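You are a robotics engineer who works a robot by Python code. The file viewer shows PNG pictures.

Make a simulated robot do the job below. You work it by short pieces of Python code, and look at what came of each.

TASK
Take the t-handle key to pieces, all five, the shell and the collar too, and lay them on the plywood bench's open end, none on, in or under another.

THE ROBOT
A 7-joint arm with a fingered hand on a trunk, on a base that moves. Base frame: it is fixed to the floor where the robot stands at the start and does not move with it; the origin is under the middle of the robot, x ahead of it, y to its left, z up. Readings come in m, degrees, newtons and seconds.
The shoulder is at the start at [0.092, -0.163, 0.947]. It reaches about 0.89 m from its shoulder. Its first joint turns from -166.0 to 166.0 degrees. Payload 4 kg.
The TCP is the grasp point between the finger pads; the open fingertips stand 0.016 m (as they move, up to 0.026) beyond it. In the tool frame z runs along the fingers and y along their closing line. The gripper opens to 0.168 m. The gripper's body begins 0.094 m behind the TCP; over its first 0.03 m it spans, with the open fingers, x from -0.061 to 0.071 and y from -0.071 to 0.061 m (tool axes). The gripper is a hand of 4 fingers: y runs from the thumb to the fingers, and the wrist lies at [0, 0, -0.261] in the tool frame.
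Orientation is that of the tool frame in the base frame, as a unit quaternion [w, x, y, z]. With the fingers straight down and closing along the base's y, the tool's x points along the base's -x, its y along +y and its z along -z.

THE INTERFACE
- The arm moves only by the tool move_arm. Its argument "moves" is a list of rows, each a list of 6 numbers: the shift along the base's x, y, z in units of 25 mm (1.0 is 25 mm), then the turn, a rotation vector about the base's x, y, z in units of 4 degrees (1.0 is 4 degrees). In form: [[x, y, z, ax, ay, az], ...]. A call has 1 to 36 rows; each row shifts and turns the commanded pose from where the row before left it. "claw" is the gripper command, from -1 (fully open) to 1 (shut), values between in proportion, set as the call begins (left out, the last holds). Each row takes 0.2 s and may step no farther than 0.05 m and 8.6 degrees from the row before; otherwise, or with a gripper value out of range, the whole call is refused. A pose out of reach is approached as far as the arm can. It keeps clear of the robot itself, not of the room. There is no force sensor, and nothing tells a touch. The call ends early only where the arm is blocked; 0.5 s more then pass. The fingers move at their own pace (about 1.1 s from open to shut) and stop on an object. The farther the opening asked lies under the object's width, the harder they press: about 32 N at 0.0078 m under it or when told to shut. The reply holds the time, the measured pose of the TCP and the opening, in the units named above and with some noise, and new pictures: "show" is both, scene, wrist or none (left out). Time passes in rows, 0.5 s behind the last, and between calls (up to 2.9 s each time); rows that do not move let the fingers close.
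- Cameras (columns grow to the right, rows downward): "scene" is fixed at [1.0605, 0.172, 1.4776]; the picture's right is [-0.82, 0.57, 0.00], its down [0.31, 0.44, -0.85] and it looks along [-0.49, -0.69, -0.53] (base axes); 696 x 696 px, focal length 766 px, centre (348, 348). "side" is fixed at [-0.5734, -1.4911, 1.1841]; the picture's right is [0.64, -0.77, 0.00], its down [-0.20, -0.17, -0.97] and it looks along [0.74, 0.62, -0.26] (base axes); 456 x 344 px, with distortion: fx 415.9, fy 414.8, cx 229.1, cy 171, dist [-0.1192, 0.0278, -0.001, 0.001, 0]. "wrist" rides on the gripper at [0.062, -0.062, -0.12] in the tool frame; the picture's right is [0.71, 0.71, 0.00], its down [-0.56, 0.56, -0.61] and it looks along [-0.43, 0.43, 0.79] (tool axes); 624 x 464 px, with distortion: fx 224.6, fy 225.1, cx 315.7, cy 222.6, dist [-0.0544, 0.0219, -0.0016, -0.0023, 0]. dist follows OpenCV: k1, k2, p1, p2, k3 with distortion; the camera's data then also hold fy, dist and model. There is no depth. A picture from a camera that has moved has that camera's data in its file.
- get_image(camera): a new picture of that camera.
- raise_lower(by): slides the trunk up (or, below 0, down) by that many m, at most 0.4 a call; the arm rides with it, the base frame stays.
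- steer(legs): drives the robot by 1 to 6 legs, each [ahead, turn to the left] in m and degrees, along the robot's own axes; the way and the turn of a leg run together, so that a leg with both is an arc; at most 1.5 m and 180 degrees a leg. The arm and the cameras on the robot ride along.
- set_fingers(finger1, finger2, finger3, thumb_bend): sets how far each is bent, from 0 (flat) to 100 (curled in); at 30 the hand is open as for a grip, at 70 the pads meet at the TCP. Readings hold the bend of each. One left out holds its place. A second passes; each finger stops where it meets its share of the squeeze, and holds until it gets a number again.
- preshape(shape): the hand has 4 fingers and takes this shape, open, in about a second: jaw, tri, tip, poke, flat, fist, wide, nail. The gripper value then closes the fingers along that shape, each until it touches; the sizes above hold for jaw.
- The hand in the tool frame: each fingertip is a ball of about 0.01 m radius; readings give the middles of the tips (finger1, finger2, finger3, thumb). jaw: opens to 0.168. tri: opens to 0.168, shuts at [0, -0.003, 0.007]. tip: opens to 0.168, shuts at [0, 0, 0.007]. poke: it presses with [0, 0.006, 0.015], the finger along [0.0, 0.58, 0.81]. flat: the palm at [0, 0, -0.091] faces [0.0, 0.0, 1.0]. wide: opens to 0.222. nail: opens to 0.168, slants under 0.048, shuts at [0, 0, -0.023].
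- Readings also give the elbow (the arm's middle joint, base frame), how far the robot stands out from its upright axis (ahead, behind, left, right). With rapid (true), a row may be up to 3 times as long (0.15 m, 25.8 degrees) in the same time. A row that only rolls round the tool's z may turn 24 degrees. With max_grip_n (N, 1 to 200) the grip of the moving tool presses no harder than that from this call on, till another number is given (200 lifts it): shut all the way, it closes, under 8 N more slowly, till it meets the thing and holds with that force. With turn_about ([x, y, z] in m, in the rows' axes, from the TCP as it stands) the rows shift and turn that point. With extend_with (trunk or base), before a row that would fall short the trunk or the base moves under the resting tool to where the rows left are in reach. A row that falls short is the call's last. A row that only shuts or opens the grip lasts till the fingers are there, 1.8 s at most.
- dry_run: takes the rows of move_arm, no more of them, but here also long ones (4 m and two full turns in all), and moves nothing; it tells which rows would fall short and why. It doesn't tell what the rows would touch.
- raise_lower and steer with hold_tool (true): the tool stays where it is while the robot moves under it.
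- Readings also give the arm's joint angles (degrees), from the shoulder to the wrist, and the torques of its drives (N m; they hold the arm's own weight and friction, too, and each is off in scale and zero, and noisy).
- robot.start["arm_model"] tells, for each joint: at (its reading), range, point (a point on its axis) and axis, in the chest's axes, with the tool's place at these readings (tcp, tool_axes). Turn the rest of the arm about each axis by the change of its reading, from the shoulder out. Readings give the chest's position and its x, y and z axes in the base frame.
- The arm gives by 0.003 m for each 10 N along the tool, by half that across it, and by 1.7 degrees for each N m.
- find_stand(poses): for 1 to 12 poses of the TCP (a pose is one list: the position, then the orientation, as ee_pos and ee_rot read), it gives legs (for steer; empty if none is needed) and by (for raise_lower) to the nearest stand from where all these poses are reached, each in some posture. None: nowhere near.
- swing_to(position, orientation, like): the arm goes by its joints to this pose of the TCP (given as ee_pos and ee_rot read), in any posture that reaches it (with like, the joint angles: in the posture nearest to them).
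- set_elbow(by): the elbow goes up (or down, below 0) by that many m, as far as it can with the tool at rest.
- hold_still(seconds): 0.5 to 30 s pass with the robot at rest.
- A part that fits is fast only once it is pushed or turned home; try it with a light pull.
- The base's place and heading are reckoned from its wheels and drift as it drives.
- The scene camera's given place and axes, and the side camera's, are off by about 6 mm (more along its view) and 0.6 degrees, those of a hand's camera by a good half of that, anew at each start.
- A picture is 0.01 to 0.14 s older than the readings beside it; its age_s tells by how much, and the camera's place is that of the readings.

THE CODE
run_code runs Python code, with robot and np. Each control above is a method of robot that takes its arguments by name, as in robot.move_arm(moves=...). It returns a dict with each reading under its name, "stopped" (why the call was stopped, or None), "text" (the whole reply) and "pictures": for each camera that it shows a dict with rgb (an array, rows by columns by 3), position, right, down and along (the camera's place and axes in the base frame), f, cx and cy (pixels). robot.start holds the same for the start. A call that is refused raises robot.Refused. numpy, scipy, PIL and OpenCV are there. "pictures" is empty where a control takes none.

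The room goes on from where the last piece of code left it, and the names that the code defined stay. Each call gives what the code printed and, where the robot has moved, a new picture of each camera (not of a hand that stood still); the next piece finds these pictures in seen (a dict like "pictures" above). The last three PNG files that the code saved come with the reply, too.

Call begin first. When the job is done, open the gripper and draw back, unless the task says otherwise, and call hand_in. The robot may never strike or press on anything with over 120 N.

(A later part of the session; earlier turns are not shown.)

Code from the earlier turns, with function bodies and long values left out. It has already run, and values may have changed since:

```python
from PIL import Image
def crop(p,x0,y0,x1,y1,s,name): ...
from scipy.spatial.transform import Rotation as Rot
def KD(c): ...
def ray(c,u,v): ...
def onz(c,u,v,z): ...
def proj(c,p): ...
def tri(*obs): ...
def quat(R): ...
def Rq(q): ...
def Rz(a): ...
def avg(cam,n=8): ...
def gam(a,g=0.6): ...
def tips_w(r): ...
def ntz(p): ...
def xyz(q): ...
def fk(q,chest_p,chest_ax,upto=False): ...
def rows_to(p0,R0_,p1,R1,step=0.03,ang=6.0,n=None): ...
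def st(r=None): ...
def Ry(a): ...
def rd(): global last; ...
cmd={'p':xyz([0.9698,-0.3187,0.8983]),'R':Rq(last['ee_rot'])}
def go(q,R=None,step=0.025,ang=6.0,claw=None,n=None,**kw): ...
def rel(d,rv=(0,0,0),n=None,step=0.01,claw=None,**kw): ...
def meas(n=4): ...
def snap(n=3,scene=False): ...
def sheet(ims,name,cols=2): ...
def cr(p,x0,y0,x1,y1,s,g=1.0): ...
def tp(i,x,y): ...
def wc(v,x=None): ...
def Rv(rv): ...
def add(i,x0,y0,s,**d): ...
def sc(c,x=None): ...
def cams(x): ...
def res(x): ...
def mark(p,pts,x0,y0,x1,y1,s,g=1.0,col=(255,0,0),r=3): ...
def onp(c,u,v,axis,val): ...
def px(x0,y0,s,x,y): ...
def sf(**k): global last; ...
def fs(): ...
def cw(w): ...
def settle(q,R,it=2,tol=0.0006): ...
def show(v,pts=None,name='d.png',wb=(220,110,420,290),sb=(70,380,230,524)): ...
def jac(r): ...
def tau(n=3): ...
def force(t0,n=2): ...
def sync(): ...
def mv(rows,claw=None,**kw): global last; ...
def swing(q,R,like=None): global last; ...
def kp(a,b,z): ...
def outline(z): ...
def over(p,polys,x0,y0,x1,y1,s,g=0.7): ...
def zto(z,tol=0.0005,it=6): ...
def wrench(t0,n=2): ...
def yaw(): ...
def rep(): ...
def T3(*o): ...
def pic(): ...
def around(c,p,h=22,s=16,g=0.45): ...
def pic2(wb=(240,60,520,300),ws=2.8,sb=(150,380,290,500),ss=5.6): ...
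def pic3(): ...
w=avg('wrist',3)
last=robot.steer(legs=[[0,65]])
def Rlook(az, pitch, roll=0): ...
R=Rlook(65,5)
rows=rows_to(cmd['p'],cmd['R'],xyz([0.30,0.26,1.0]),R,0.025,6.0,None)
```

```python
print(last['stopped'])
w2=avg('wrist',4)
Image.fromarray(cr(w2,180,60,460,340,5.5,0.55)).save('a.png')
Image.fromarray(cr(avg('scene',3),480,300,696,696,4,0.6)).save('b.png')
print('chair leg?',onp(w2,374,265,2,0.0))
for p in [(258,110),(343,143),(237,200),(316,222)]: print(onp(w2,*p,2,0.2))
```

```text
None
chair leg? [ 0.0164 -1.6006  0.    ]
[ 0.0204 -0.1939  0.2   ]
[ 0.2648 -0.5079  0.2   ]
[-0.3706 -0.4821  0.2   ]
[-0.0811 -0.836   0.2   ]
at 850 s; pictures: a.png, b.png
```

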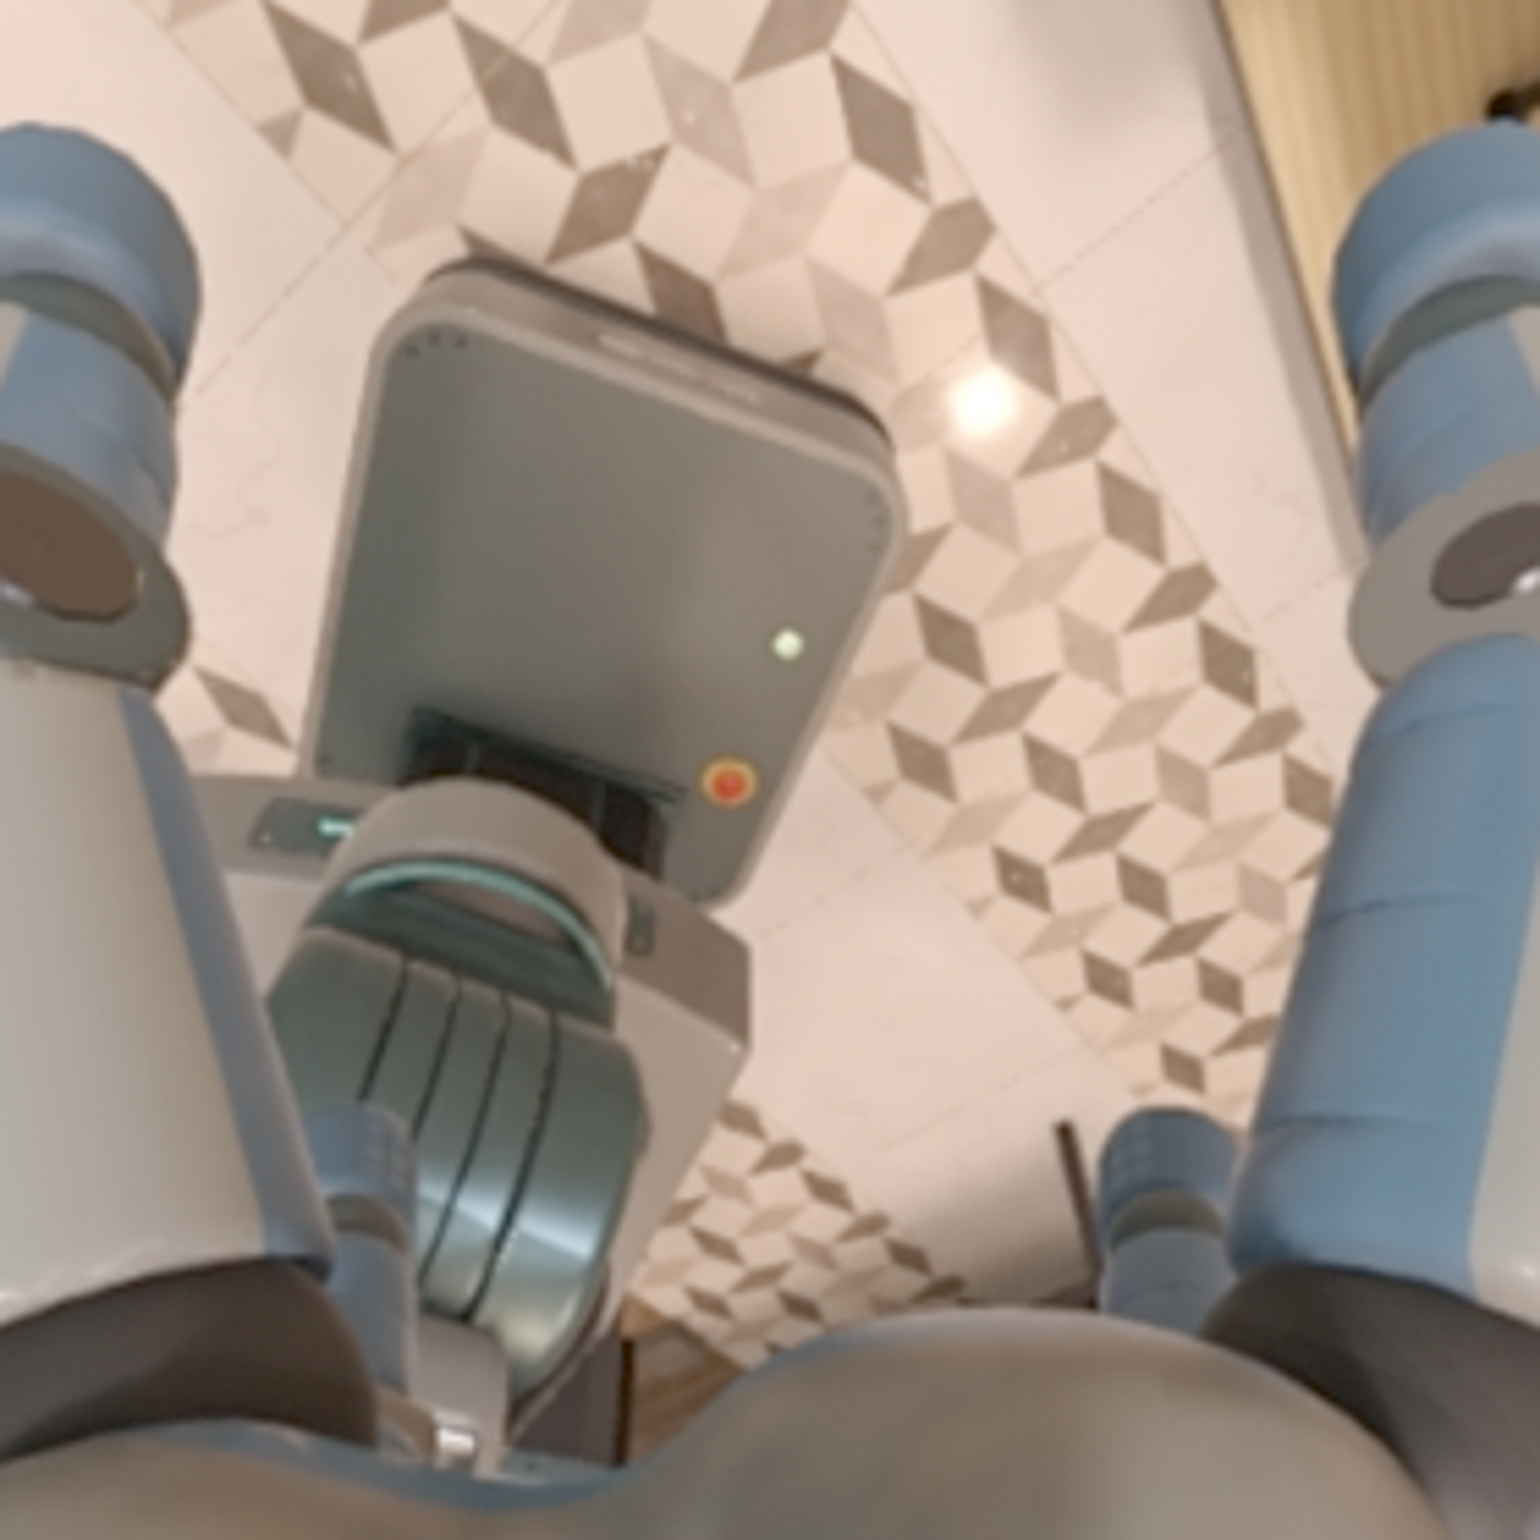

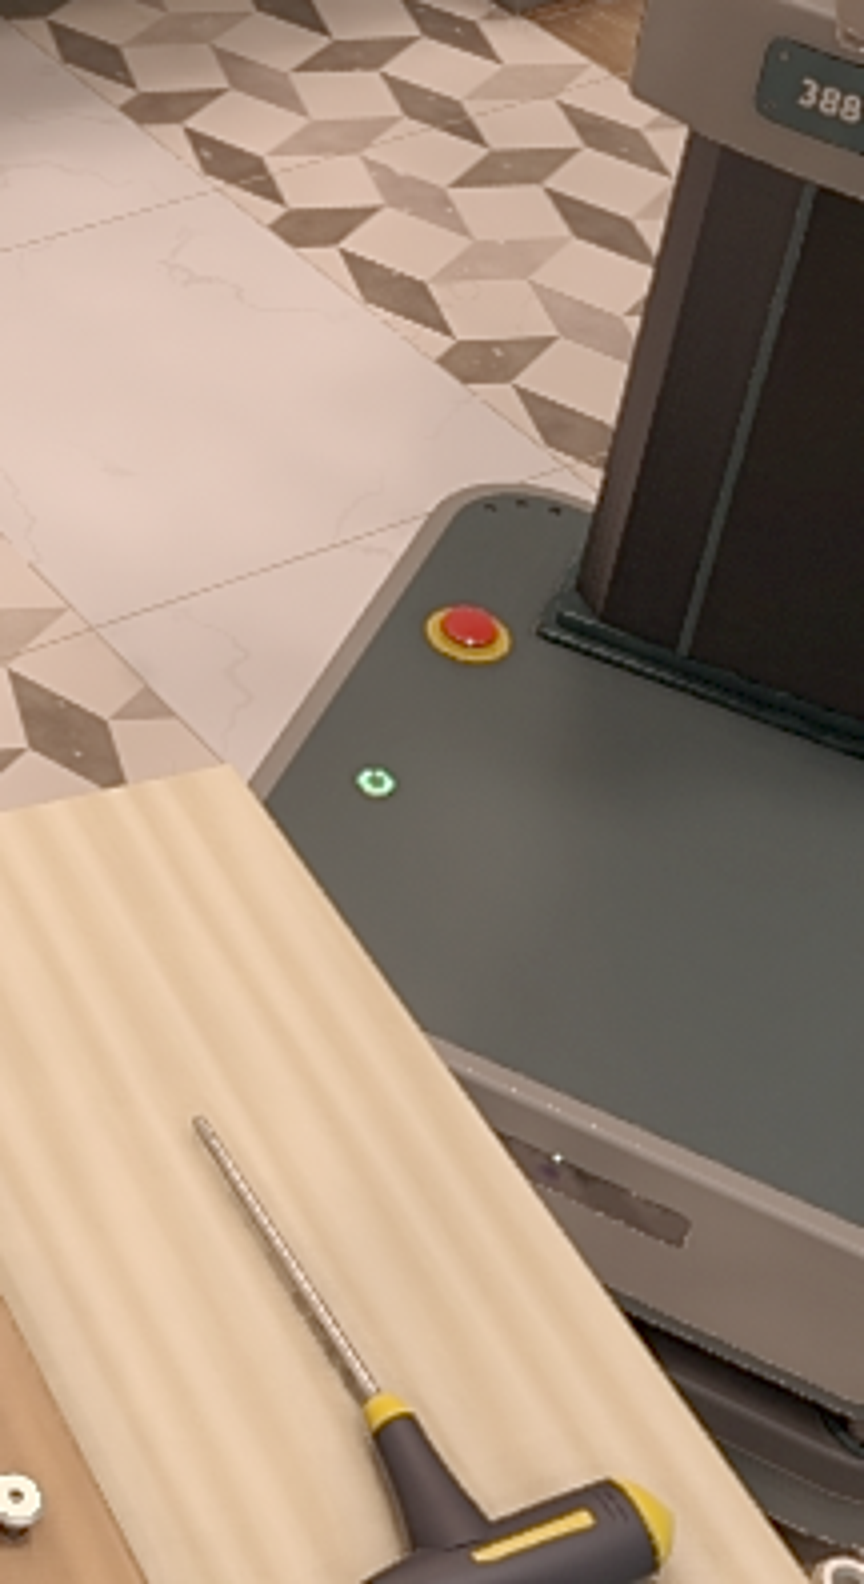

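```python
go([0.12,0.02,1.15],Ry(205))
go([-0.16,0.06,1.15],Ry(210)); st(); print(last['stands out'])
w3=avg('wrist',4)
Image.fromarray(cr(w3,0,0,624,464,2.5,0.6)).save('a.png')
```

```text
time: 854.9
ee_pos: [-0.0341, 0.0544, 1.1491]
ee_rot: [-0.001, 0.997, 0.071, 0.002]
gripper_width: 0.1673
shape: jaw
bend: [30.0, 30.0, 30.0, 29.0]
fingertips: [[0.0944, -0.0006, 0.0057], [0.0003, 0.0937, 0.0073], [-0.0934, 0.0002, 0.0069], [-0.0001, -0.0937, 0.0059]]
joint angles: [-58.3, 2.5, 13.6, 50.8, -0.2, 115.3, 156.6]
joint torques: [0.07, -0.13, -8.95, -4.91, 0.11, -0.15, -0.03]
elbow: [-0.0976, -0.1795, 1.2592]
out of reach, approached as far as the arm can: row 8 (row 8: joint 6 at its end (1 is at the shoulder); short by 0.018 m and 0.0 degrees)
joints allow a turn about the tool's z of: [20.0, -330.0]
trunk travel left (down, up): [-0.491, 0.099]
robot x, y, heading: [-0.2163, -0.4548, 18.8]
stands out: [0.445, 0.255, 0.528, 0.267]
chest position: [-0.2185, -0.4541, 1.0063]
chest axes: [[0.9462, 0.3235, -0.0002], [-0.3235, 0.9462, -0.0001], [0.0001, 0.0002, 1.0]] 0.11158010222808747 2.4666266375650165
Traceback (most recent call last):
  File "code91", line 2, in <module>
    go([-0.16,0.06,1.15],Ry(210)); st(); print(last['stands out'])
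    ~~^^^^^^^^^^^^^^^^^^^^^^^^^^^
  File "code10", line 18, in go
    return mv(rows_to(cmd['p'],cmd['R'],xyz(q),R,step,ang,n),claw,**kw)
  File "code27", line 16, in mv
    print(last['text'],e,ea); cmd['p']=np.array(last['ee_pos']); cmd['R']=Rq(last['ee_rot']); raise RuntimeError('move incomplete')
                                                                                              ^^^^^^^^^^^^^^^^^^^^^^^^^^^^^^^^^^^^^
RuntimeError: move incomplete
at 855 s; pictures: scene, wrist, side
```

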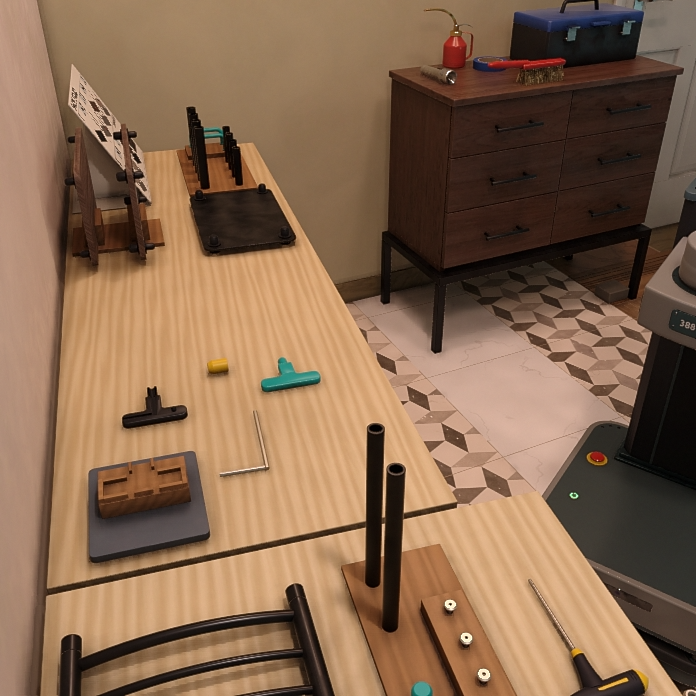

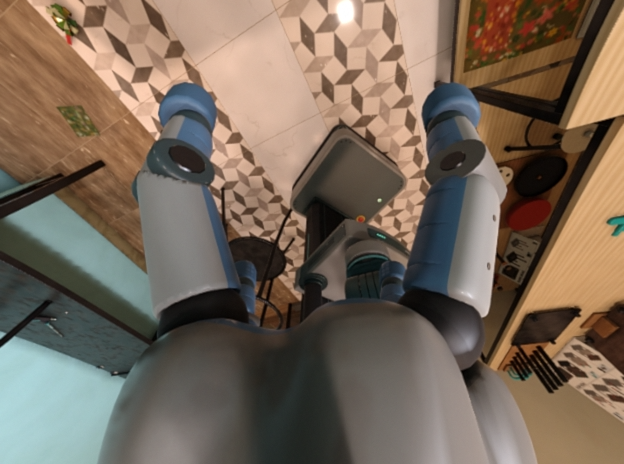

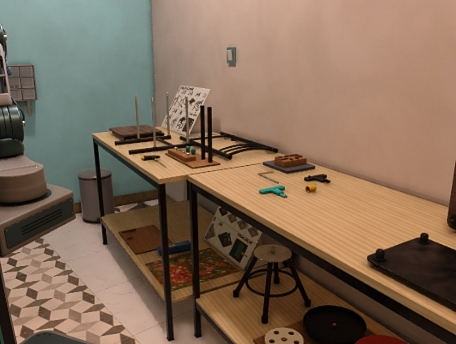

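```python
rd(); sync()
w3=avg('wrist',5)
Image.fromarray(cr(w3,200,160,340,340,8.5,0.55)).save('a.png')
for p in [(223,188),(291,208),(293,237)]: print(p,onp(w3,*p,2,0.0))
```

```text
(223, 188) [-0.8007 -0.3687  0.    ]
(291, 208) [-0.4386 -0.643   0.    ]
(293, 237) [-0.5187 -0.8921  0.    ]
at 857 s; pictures: scene, wrist, side, a.png
```

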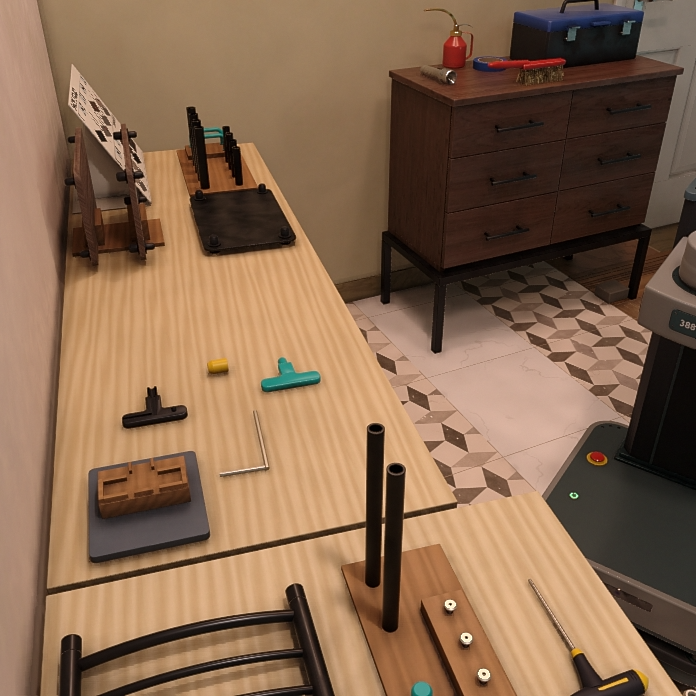

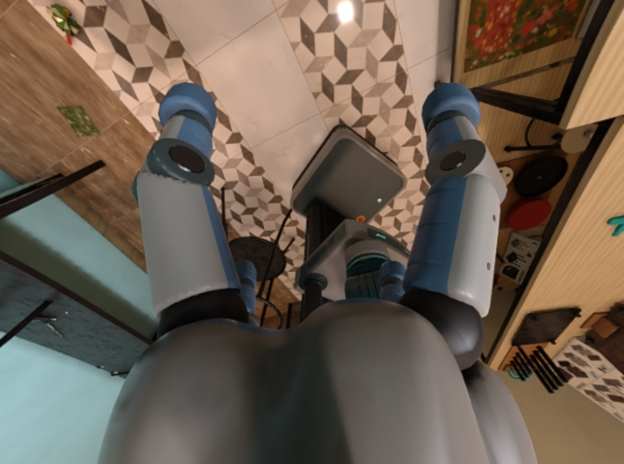

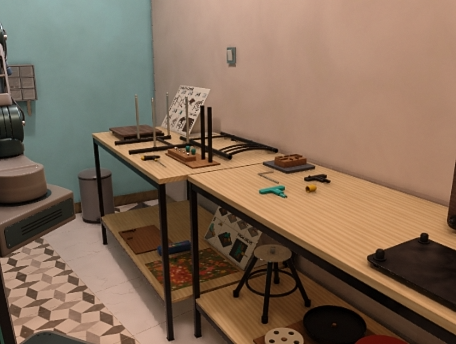

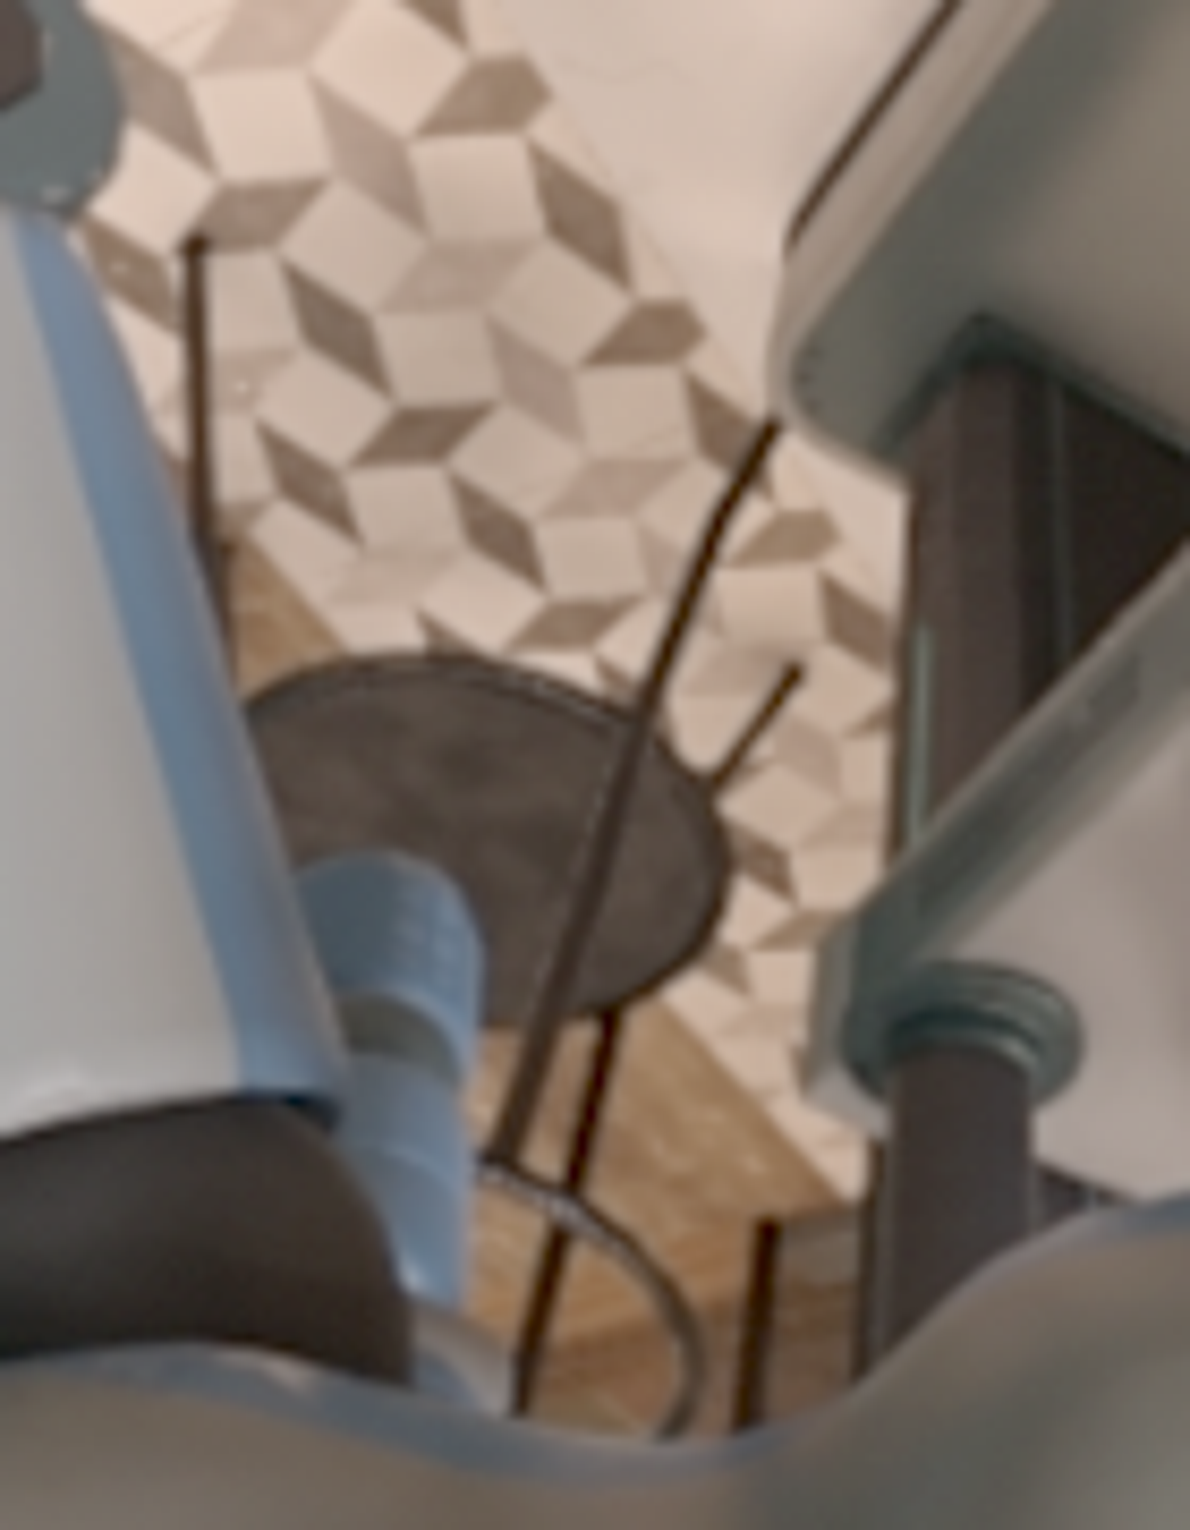

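```python
def drive(legs,**k):
    global last
    r=robot.steer(legs=legs,**k); last=r
    print('STEER stopped:',r['stopped']); print('\n'.join(l for l in r['text'].split('\n') if not l.startswith(('fingertips','bend','chest','joint','ee_','shape','gripper'))))
    sync(); b=last['robot x, y, heading']; print('base ntz',ntz(np.array([b[0],b[1],0])),'heading',b[2]+19.4)
    return r
go([0.08,-0.02,1.10],Ry(205))
r=drive([[0.15,0]])
w4=avg('wrist',4)
Image.fromarray(cr(w4,180,140,400,340,7,0.55)).save('a.png')
```

```text
STEER stopped: None
time: 860.4
elbow: [0.0558, -0.2312, 1.2714]
trunk travel left (down, up): [-0.492, 0.098]
robot x, y, heading: [-0.0796, -0.4076, 18.9]
stands out: [0.509, 0.255, 0.399, 0.267]
base ntz [ 0.0601 -0.4111  0.    ] heading 38.2
at 862 s; pictures: scene, wrist, side, a.png
```

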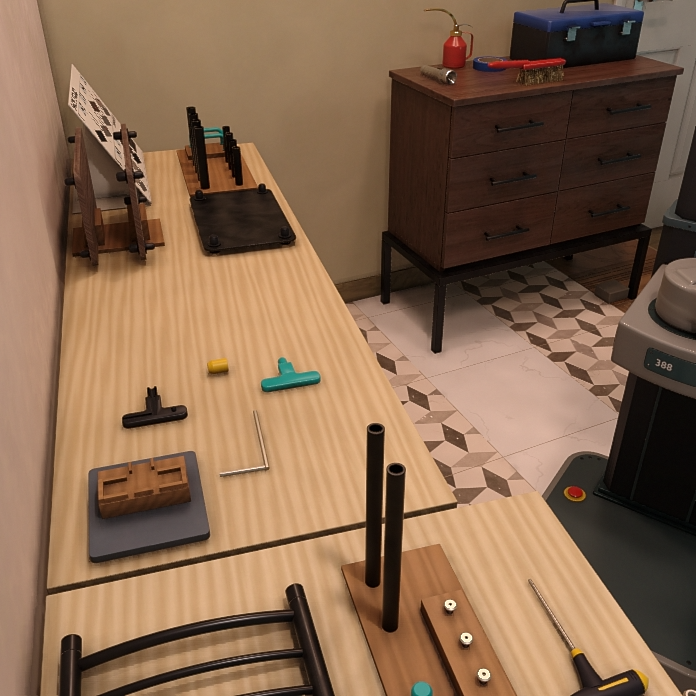

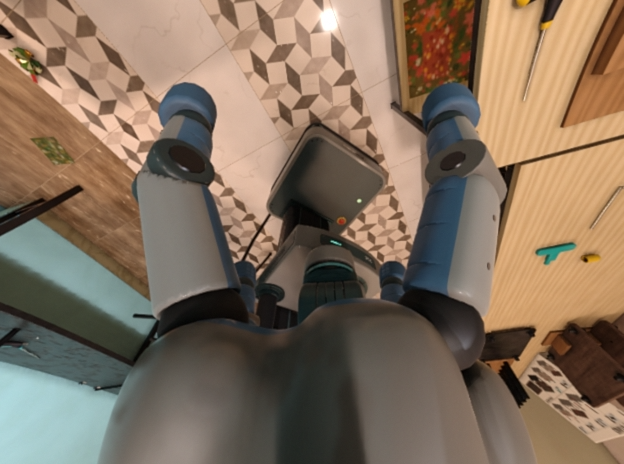

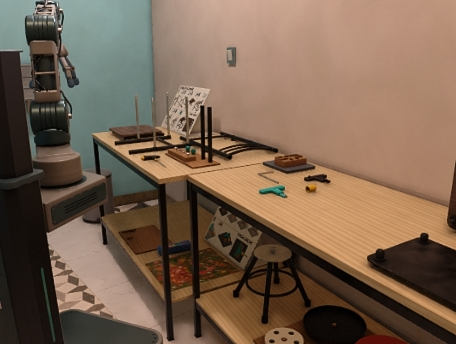

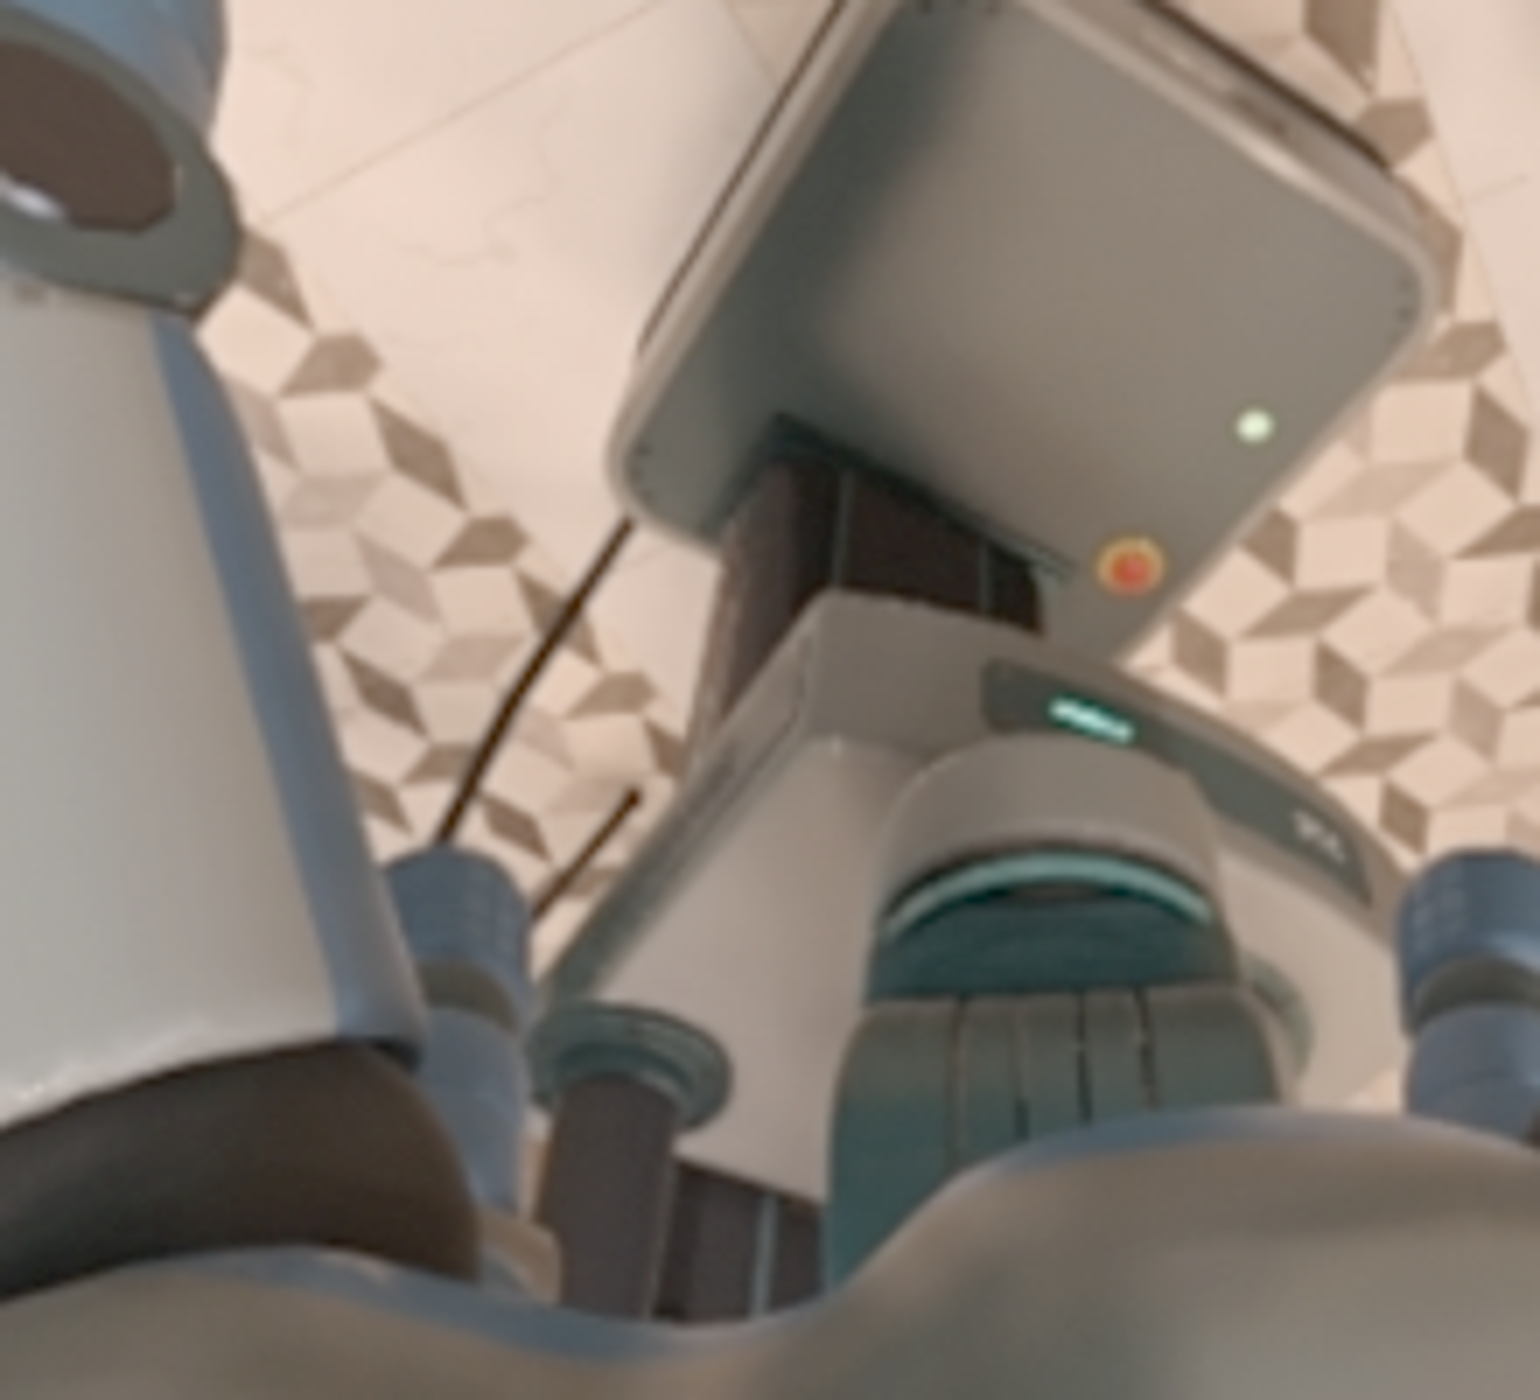

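```python
def links(r=None):
    r=r or last; q=np.array(r['joint angles']); am=robot.start['arm_model']
    P=[np.array(p) for p in am['point']]+[np.array(am['tcp'])]; A=[np.array(a)/np.linalg.norm(a) for a in am['axis']]
    for i in range(7):
        Rm=Rot.from_rotvec(A[i]*np.radians(q[i]-am['at'][i])).as_matrix()
        for j in range(i+1,8): P[j]=P[i]+Rm@(P[j]-P[i])
        for j in range(i+1,7): A[j]=Rm@A[j]
    ca=np.array(r['chest axes']); cp=np.array(r['chest position'])
    return np.array([ntz(cp+p@ca) for p in P])
def dry(q,R,step=0.025,ang=6.0):
    rows=rows_to(cmd['p'],cmd['R'],xyz(q),R,step,ang,None)
    t=robot.dry_run(moves=[[float(x) for x in r] for r in rows[:36]])['text']; print(len(rows),t); return 'every row is in reach' in t
RA=Rlook(72,5)
if dry([0.32,0.33,0.98],RA):
    go([0.32,0.33,0.98],RA); st(); print(links())
```

```text
15 every row is in reach
fingertips at the last pose, as now bent (base frame): [[0.471, 0.174, 1.045], [0.465, 0.165, 0.913], [0.359, 0.246, 0.913], [0.365, 0.254, 1.046]]
t 865.4 ntz [0.3179 0.3286 0.9808] rv [  57.49   93.72 -116.33] w 0.1673 stop None 
  q [-45.7, 18.3, 23.8, 126.6, -11.0, -55.0, 125.3] tau [0.41, -0.31, -10.41, -5.07, -0.5, -2.0, -0.01] 
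  bend [30.0, 30.0, 30.0, 29.0] tips [[0.0944, -0.0006, 0.0057], [0.0003, 0.0937, 0.0073], [-0.0934, 0.0002, 0.0069], [-0.0001, -0.0937, 0.0059]]
[[ 0.1066 -0.3737  0.8477]
 [ 0.1235 -0.2085  0.9277]
 [ 0.1235 -0.2085  1.0075]
 [ 0.1802 -0.082   1.233 ]
 [ 0.2358  0.0419  1.0669]
 [ 0.2378  0.0808  1.003 ]
 [ 0.2592  0.1472  0.997 ]
 [ 0.3175  0.3282  0.9808]]
at 865 s; pictures: scene, wrist, side
```

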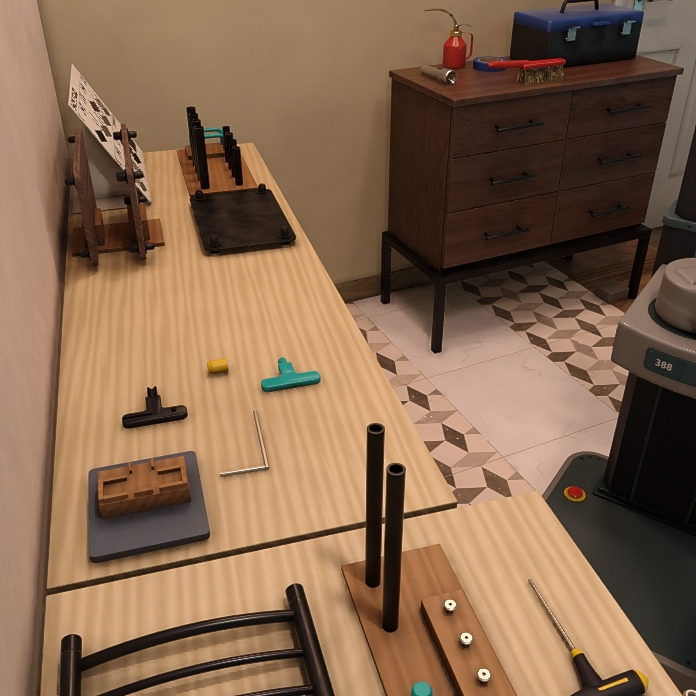

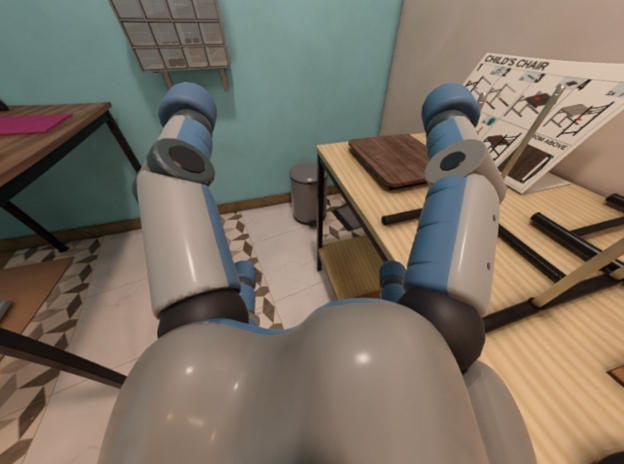

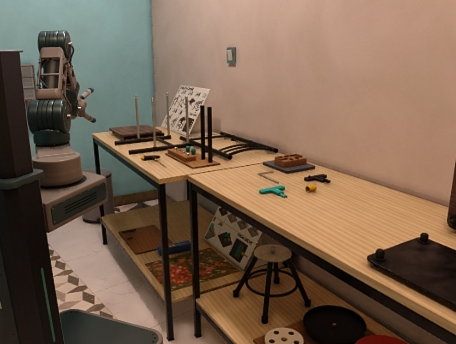

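```python
w=avg('wrist',3)
e1=onp(w,317,145,2,0.74); e2=onp(w,385,262,2,0.74); print(e1,e2)
assert e2[0]>0.45
for by in (-0.2,-0.24):
    r=robot.raise_lower(by=by); last=r; print(r['stopped'],r['trunk travel left (down, up)'],ntz(r['ee_pos']))
    assert not r['stopped']
sync(); print(links())
```

```text
[0.5272 0.9553 0.74  ] [0.4879 0.4266 0.74  ]
None [-0.292, 0.298] [0.3193 0.3294 0.7798]
None [-0.052, 0.538] [0.3185 0.3295 0.5411]
[[ 0.1072 -0.3731  0.4079]
 [ 0.1233 -0.2077  0.4878]
 [ 0.1233 -0.2077  0.5676]
 [ 0.1806 -0.0809  0.7928]
 [ 0.2368  0.0432  0.6271]
 [ 0.2386  0.0825  0.5634]
 [ 0.26    0.1488  0.5575]
 [ 0.3183  0.3298  0.5413]]
at 873 s; pictures: scene, wrist, side
```

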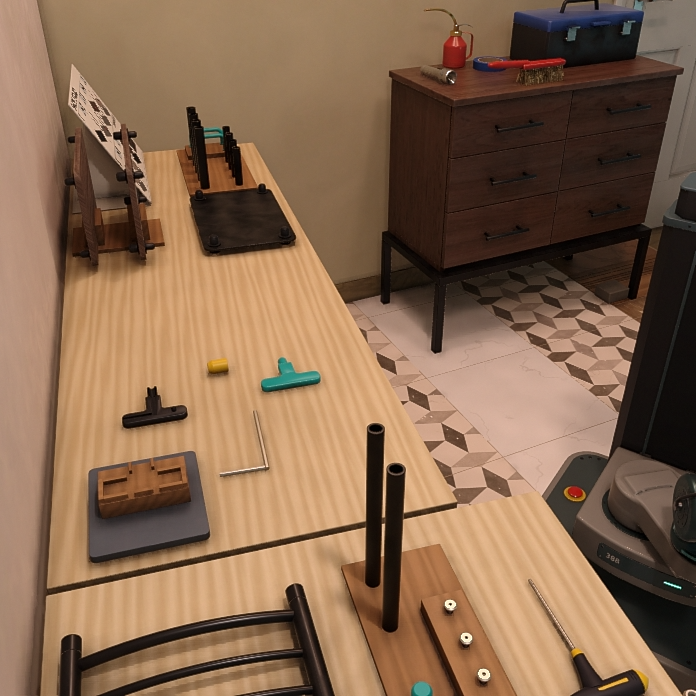

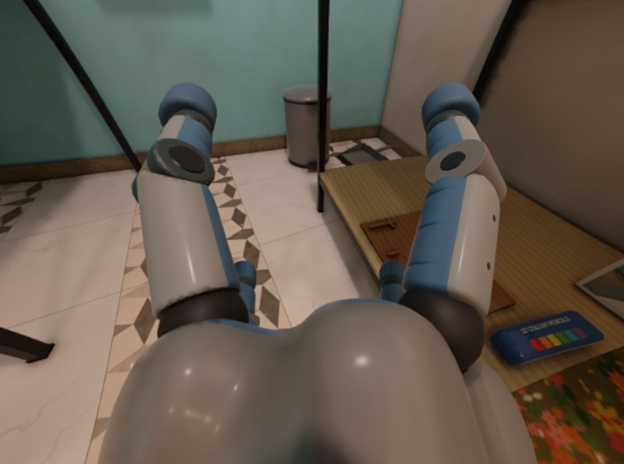

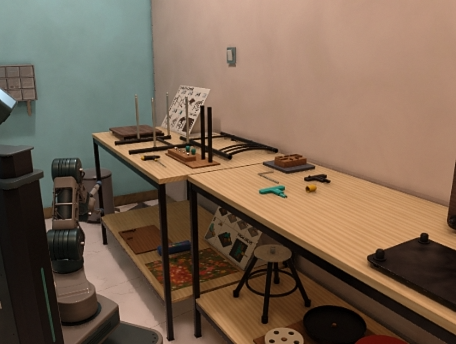

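```python
for roll in (-55,55):
    R=Rlook(30,5,roll); print(roll,ntz(R@np.array([0.062,-0.062,0])))
roll=-55 if ntz(Rlook(30,5,-55)@np.array([0.062,-0.062,0]))[1]>0 else 55
RB=Rlook(30,5,roll)
if dry([0.36,0.30,0.48],Rlook(62,5,roll)):
    go([0.36,0.30,0.48],Rlook(62,5,roll),step=0.015,ang=5); print(links()); print(last['joint angles'])
    if dry([0.50,0.16,0.48],RB):
        go([0.50,0.16,0.48],RB,step=0.012,ang=3); print(links()); print(last['joint angles'])
w=avg('wrist',6)
Image.fromarray(cr(w,0,0,624,464,2.5,0.55)).save('a.png')
```

```text
-55 [ 0.0397 -0.06    0.0501]
55 [-0.0321  0.0644  0.0501]
10 every row is in reach
fingertips at the last pose, as now bent (base frame): [[0.438, 0.184, 0.571], [0.507, 0.1, 0.495], [0.448, 0.15, 0.387], [0.379, 0.234, 0.463]]
[[ 0.1072 -0.373   0.4079]
 [ 0.1088 -0.2068  0.4878]
 [ 0.1088 -0.2068  0.5676]
 [ 0.1744 -0.0379  0.7605]
 [ 0.211   0.0561  0.5712]
 [ 0.2389  0.0695  0.503 ]
 [ 0.2716  0.1311  0.4969]
 [ 0.3606  0.2991  0.4802]]
[-51.0, 20.7, 35.4, 126.2, 16.3, -65.7, 95.7]
8 every row is in reach
fingertips at the last pose, as now bent (base frame): [[0.536, 0.002, 0.572], [0.55, -0.105, 0.495], [0.526, -0.032, 0.387], [0.512, 0.076, 0.463]]
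[[ 0.1072 -0.373   0.4079]
 [ 0.0348 -0.2235  0.4879]
 [ 0.0348 -0.2235  0.5677]
 [ 0.1526 -0.0536  0.7328]
 [ 0.2191  0.042   0.5525]
 [ 0.2741  0.0296  0.5033]
 [ 0.3344  0.0644  0.4971]
 [ 0.499   0.1595  0.4801]]
[-77.4, 60.6, 43.6, 113.2, 44.2, -52.5, 120.3]
at 880 s; pictures: scene, wrist, side, a.png
```

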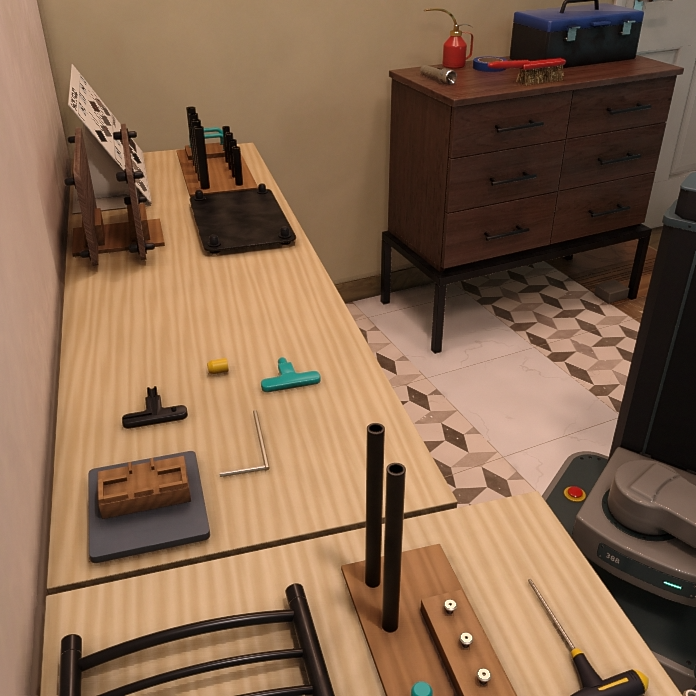

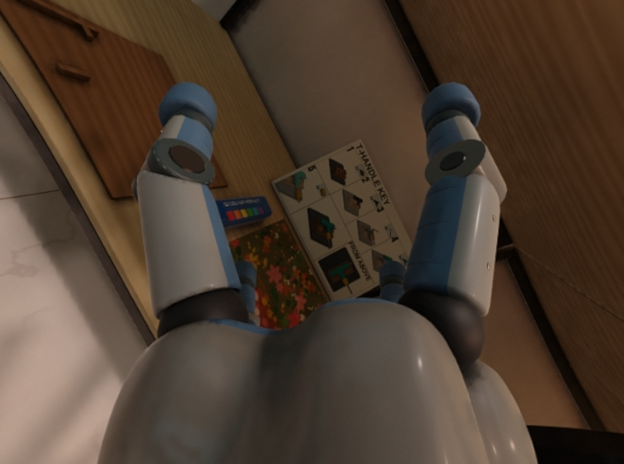

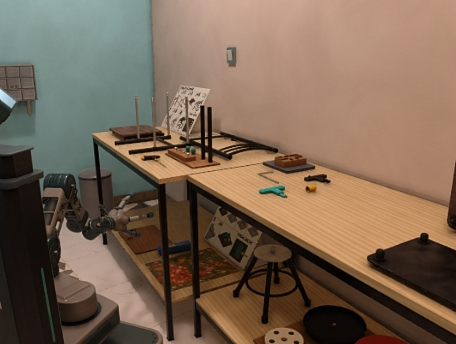

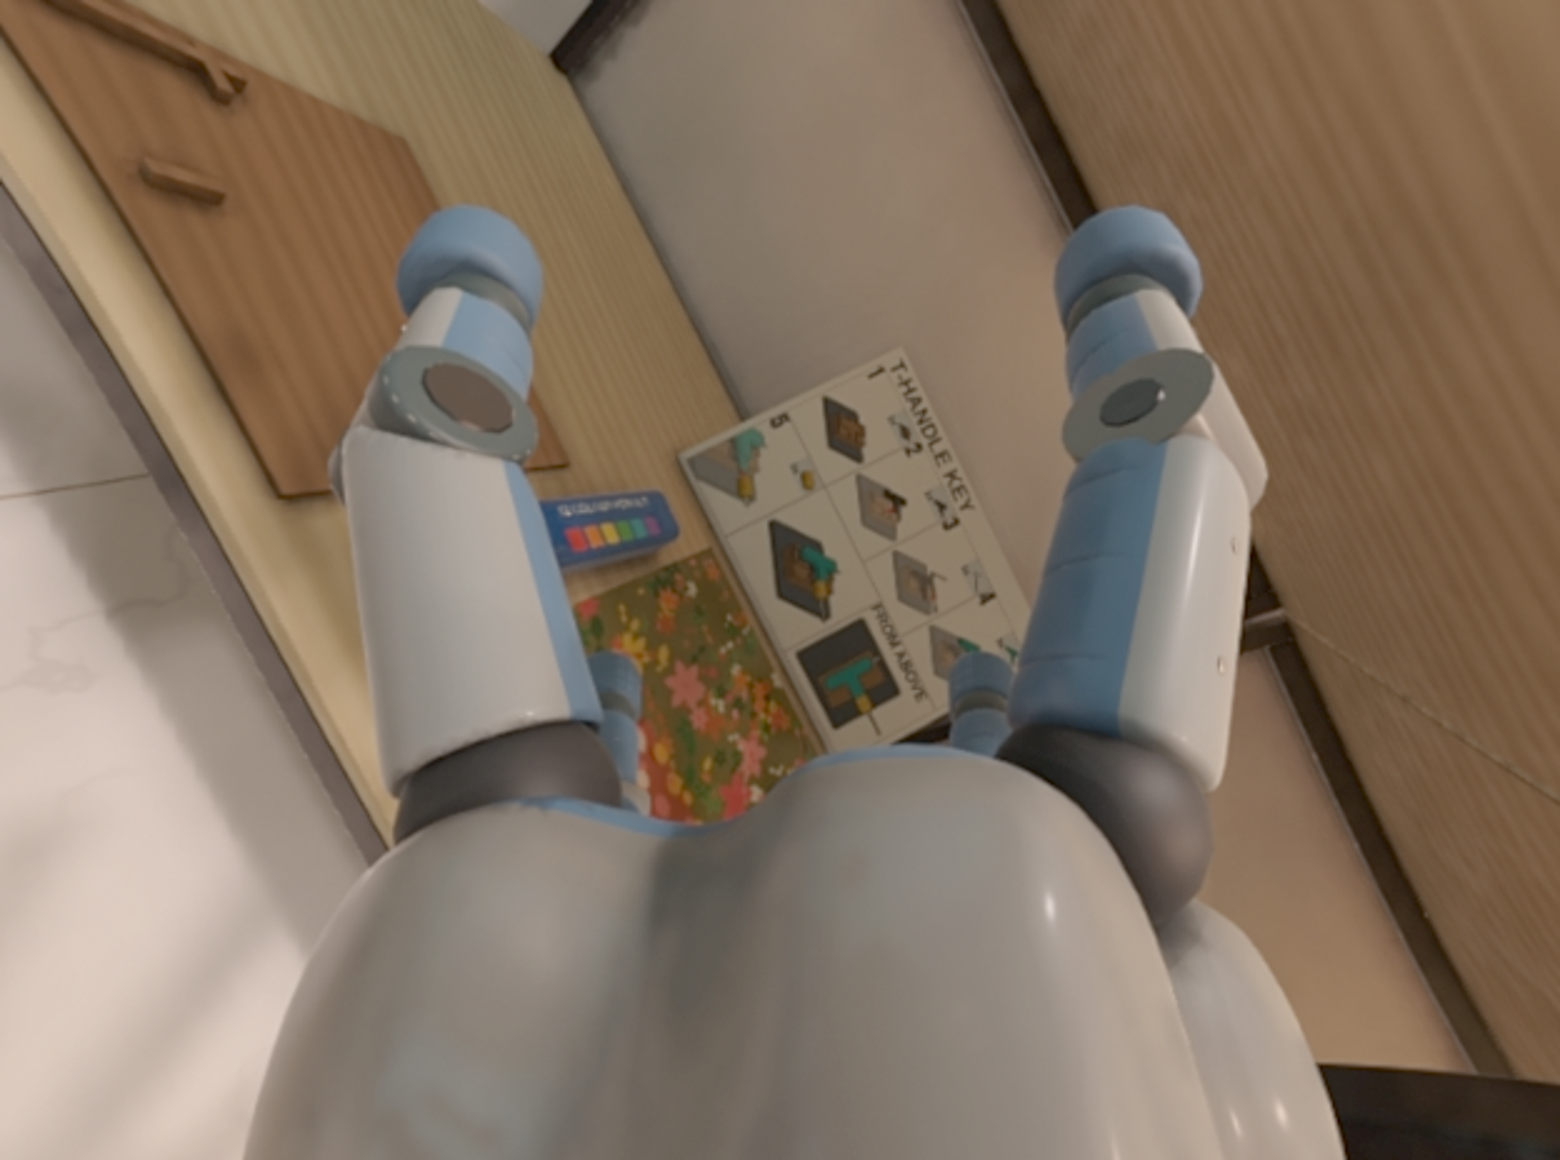

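```python
RC=Rlook(20,5,roll)
if dry([0.65,0.16,0.48],RC):
    go([0.65,0.16,0.48],RC,step=0.012,ang=3); print(links()); print(last['joint angles'])
rd()
w=avg('wrist',12)
a=cr(w,210,50,450,320,5.5,0.55)
Image.fromarray(a).rotate(60,Image.BICUBIC,expand=False).save('a.png')
```

```text
6 every row is in reach
fingertips at the last pose, as now bent (base frame): [[0.68, -0.05, 0.572], [0.675, -0.158, 0.495], [0.665, -0.082, 0.387], [0.669, 0.027, 0.463]]
[[ 0.1072 -0.373   0.4079]
 [ 0.0868 -0.2082  0.4879]
 [ 0.0868 -0.2082  0.5677]
 [ 0.2424 -0.0392  0.6992]
 [ 0.3473  0.0745  0.5506]
 [ 0.4047  0.0697  0.5027]
 [ 0.4702  0.0937  0.4966]
 [ 0.6486  0.1591  0.4798]]
[-58.6, 49.7, 52.4, 91.1, 37.3, -41.3, 109.3]
at 884 s; pictures: scene, wrist, side, a.png
```

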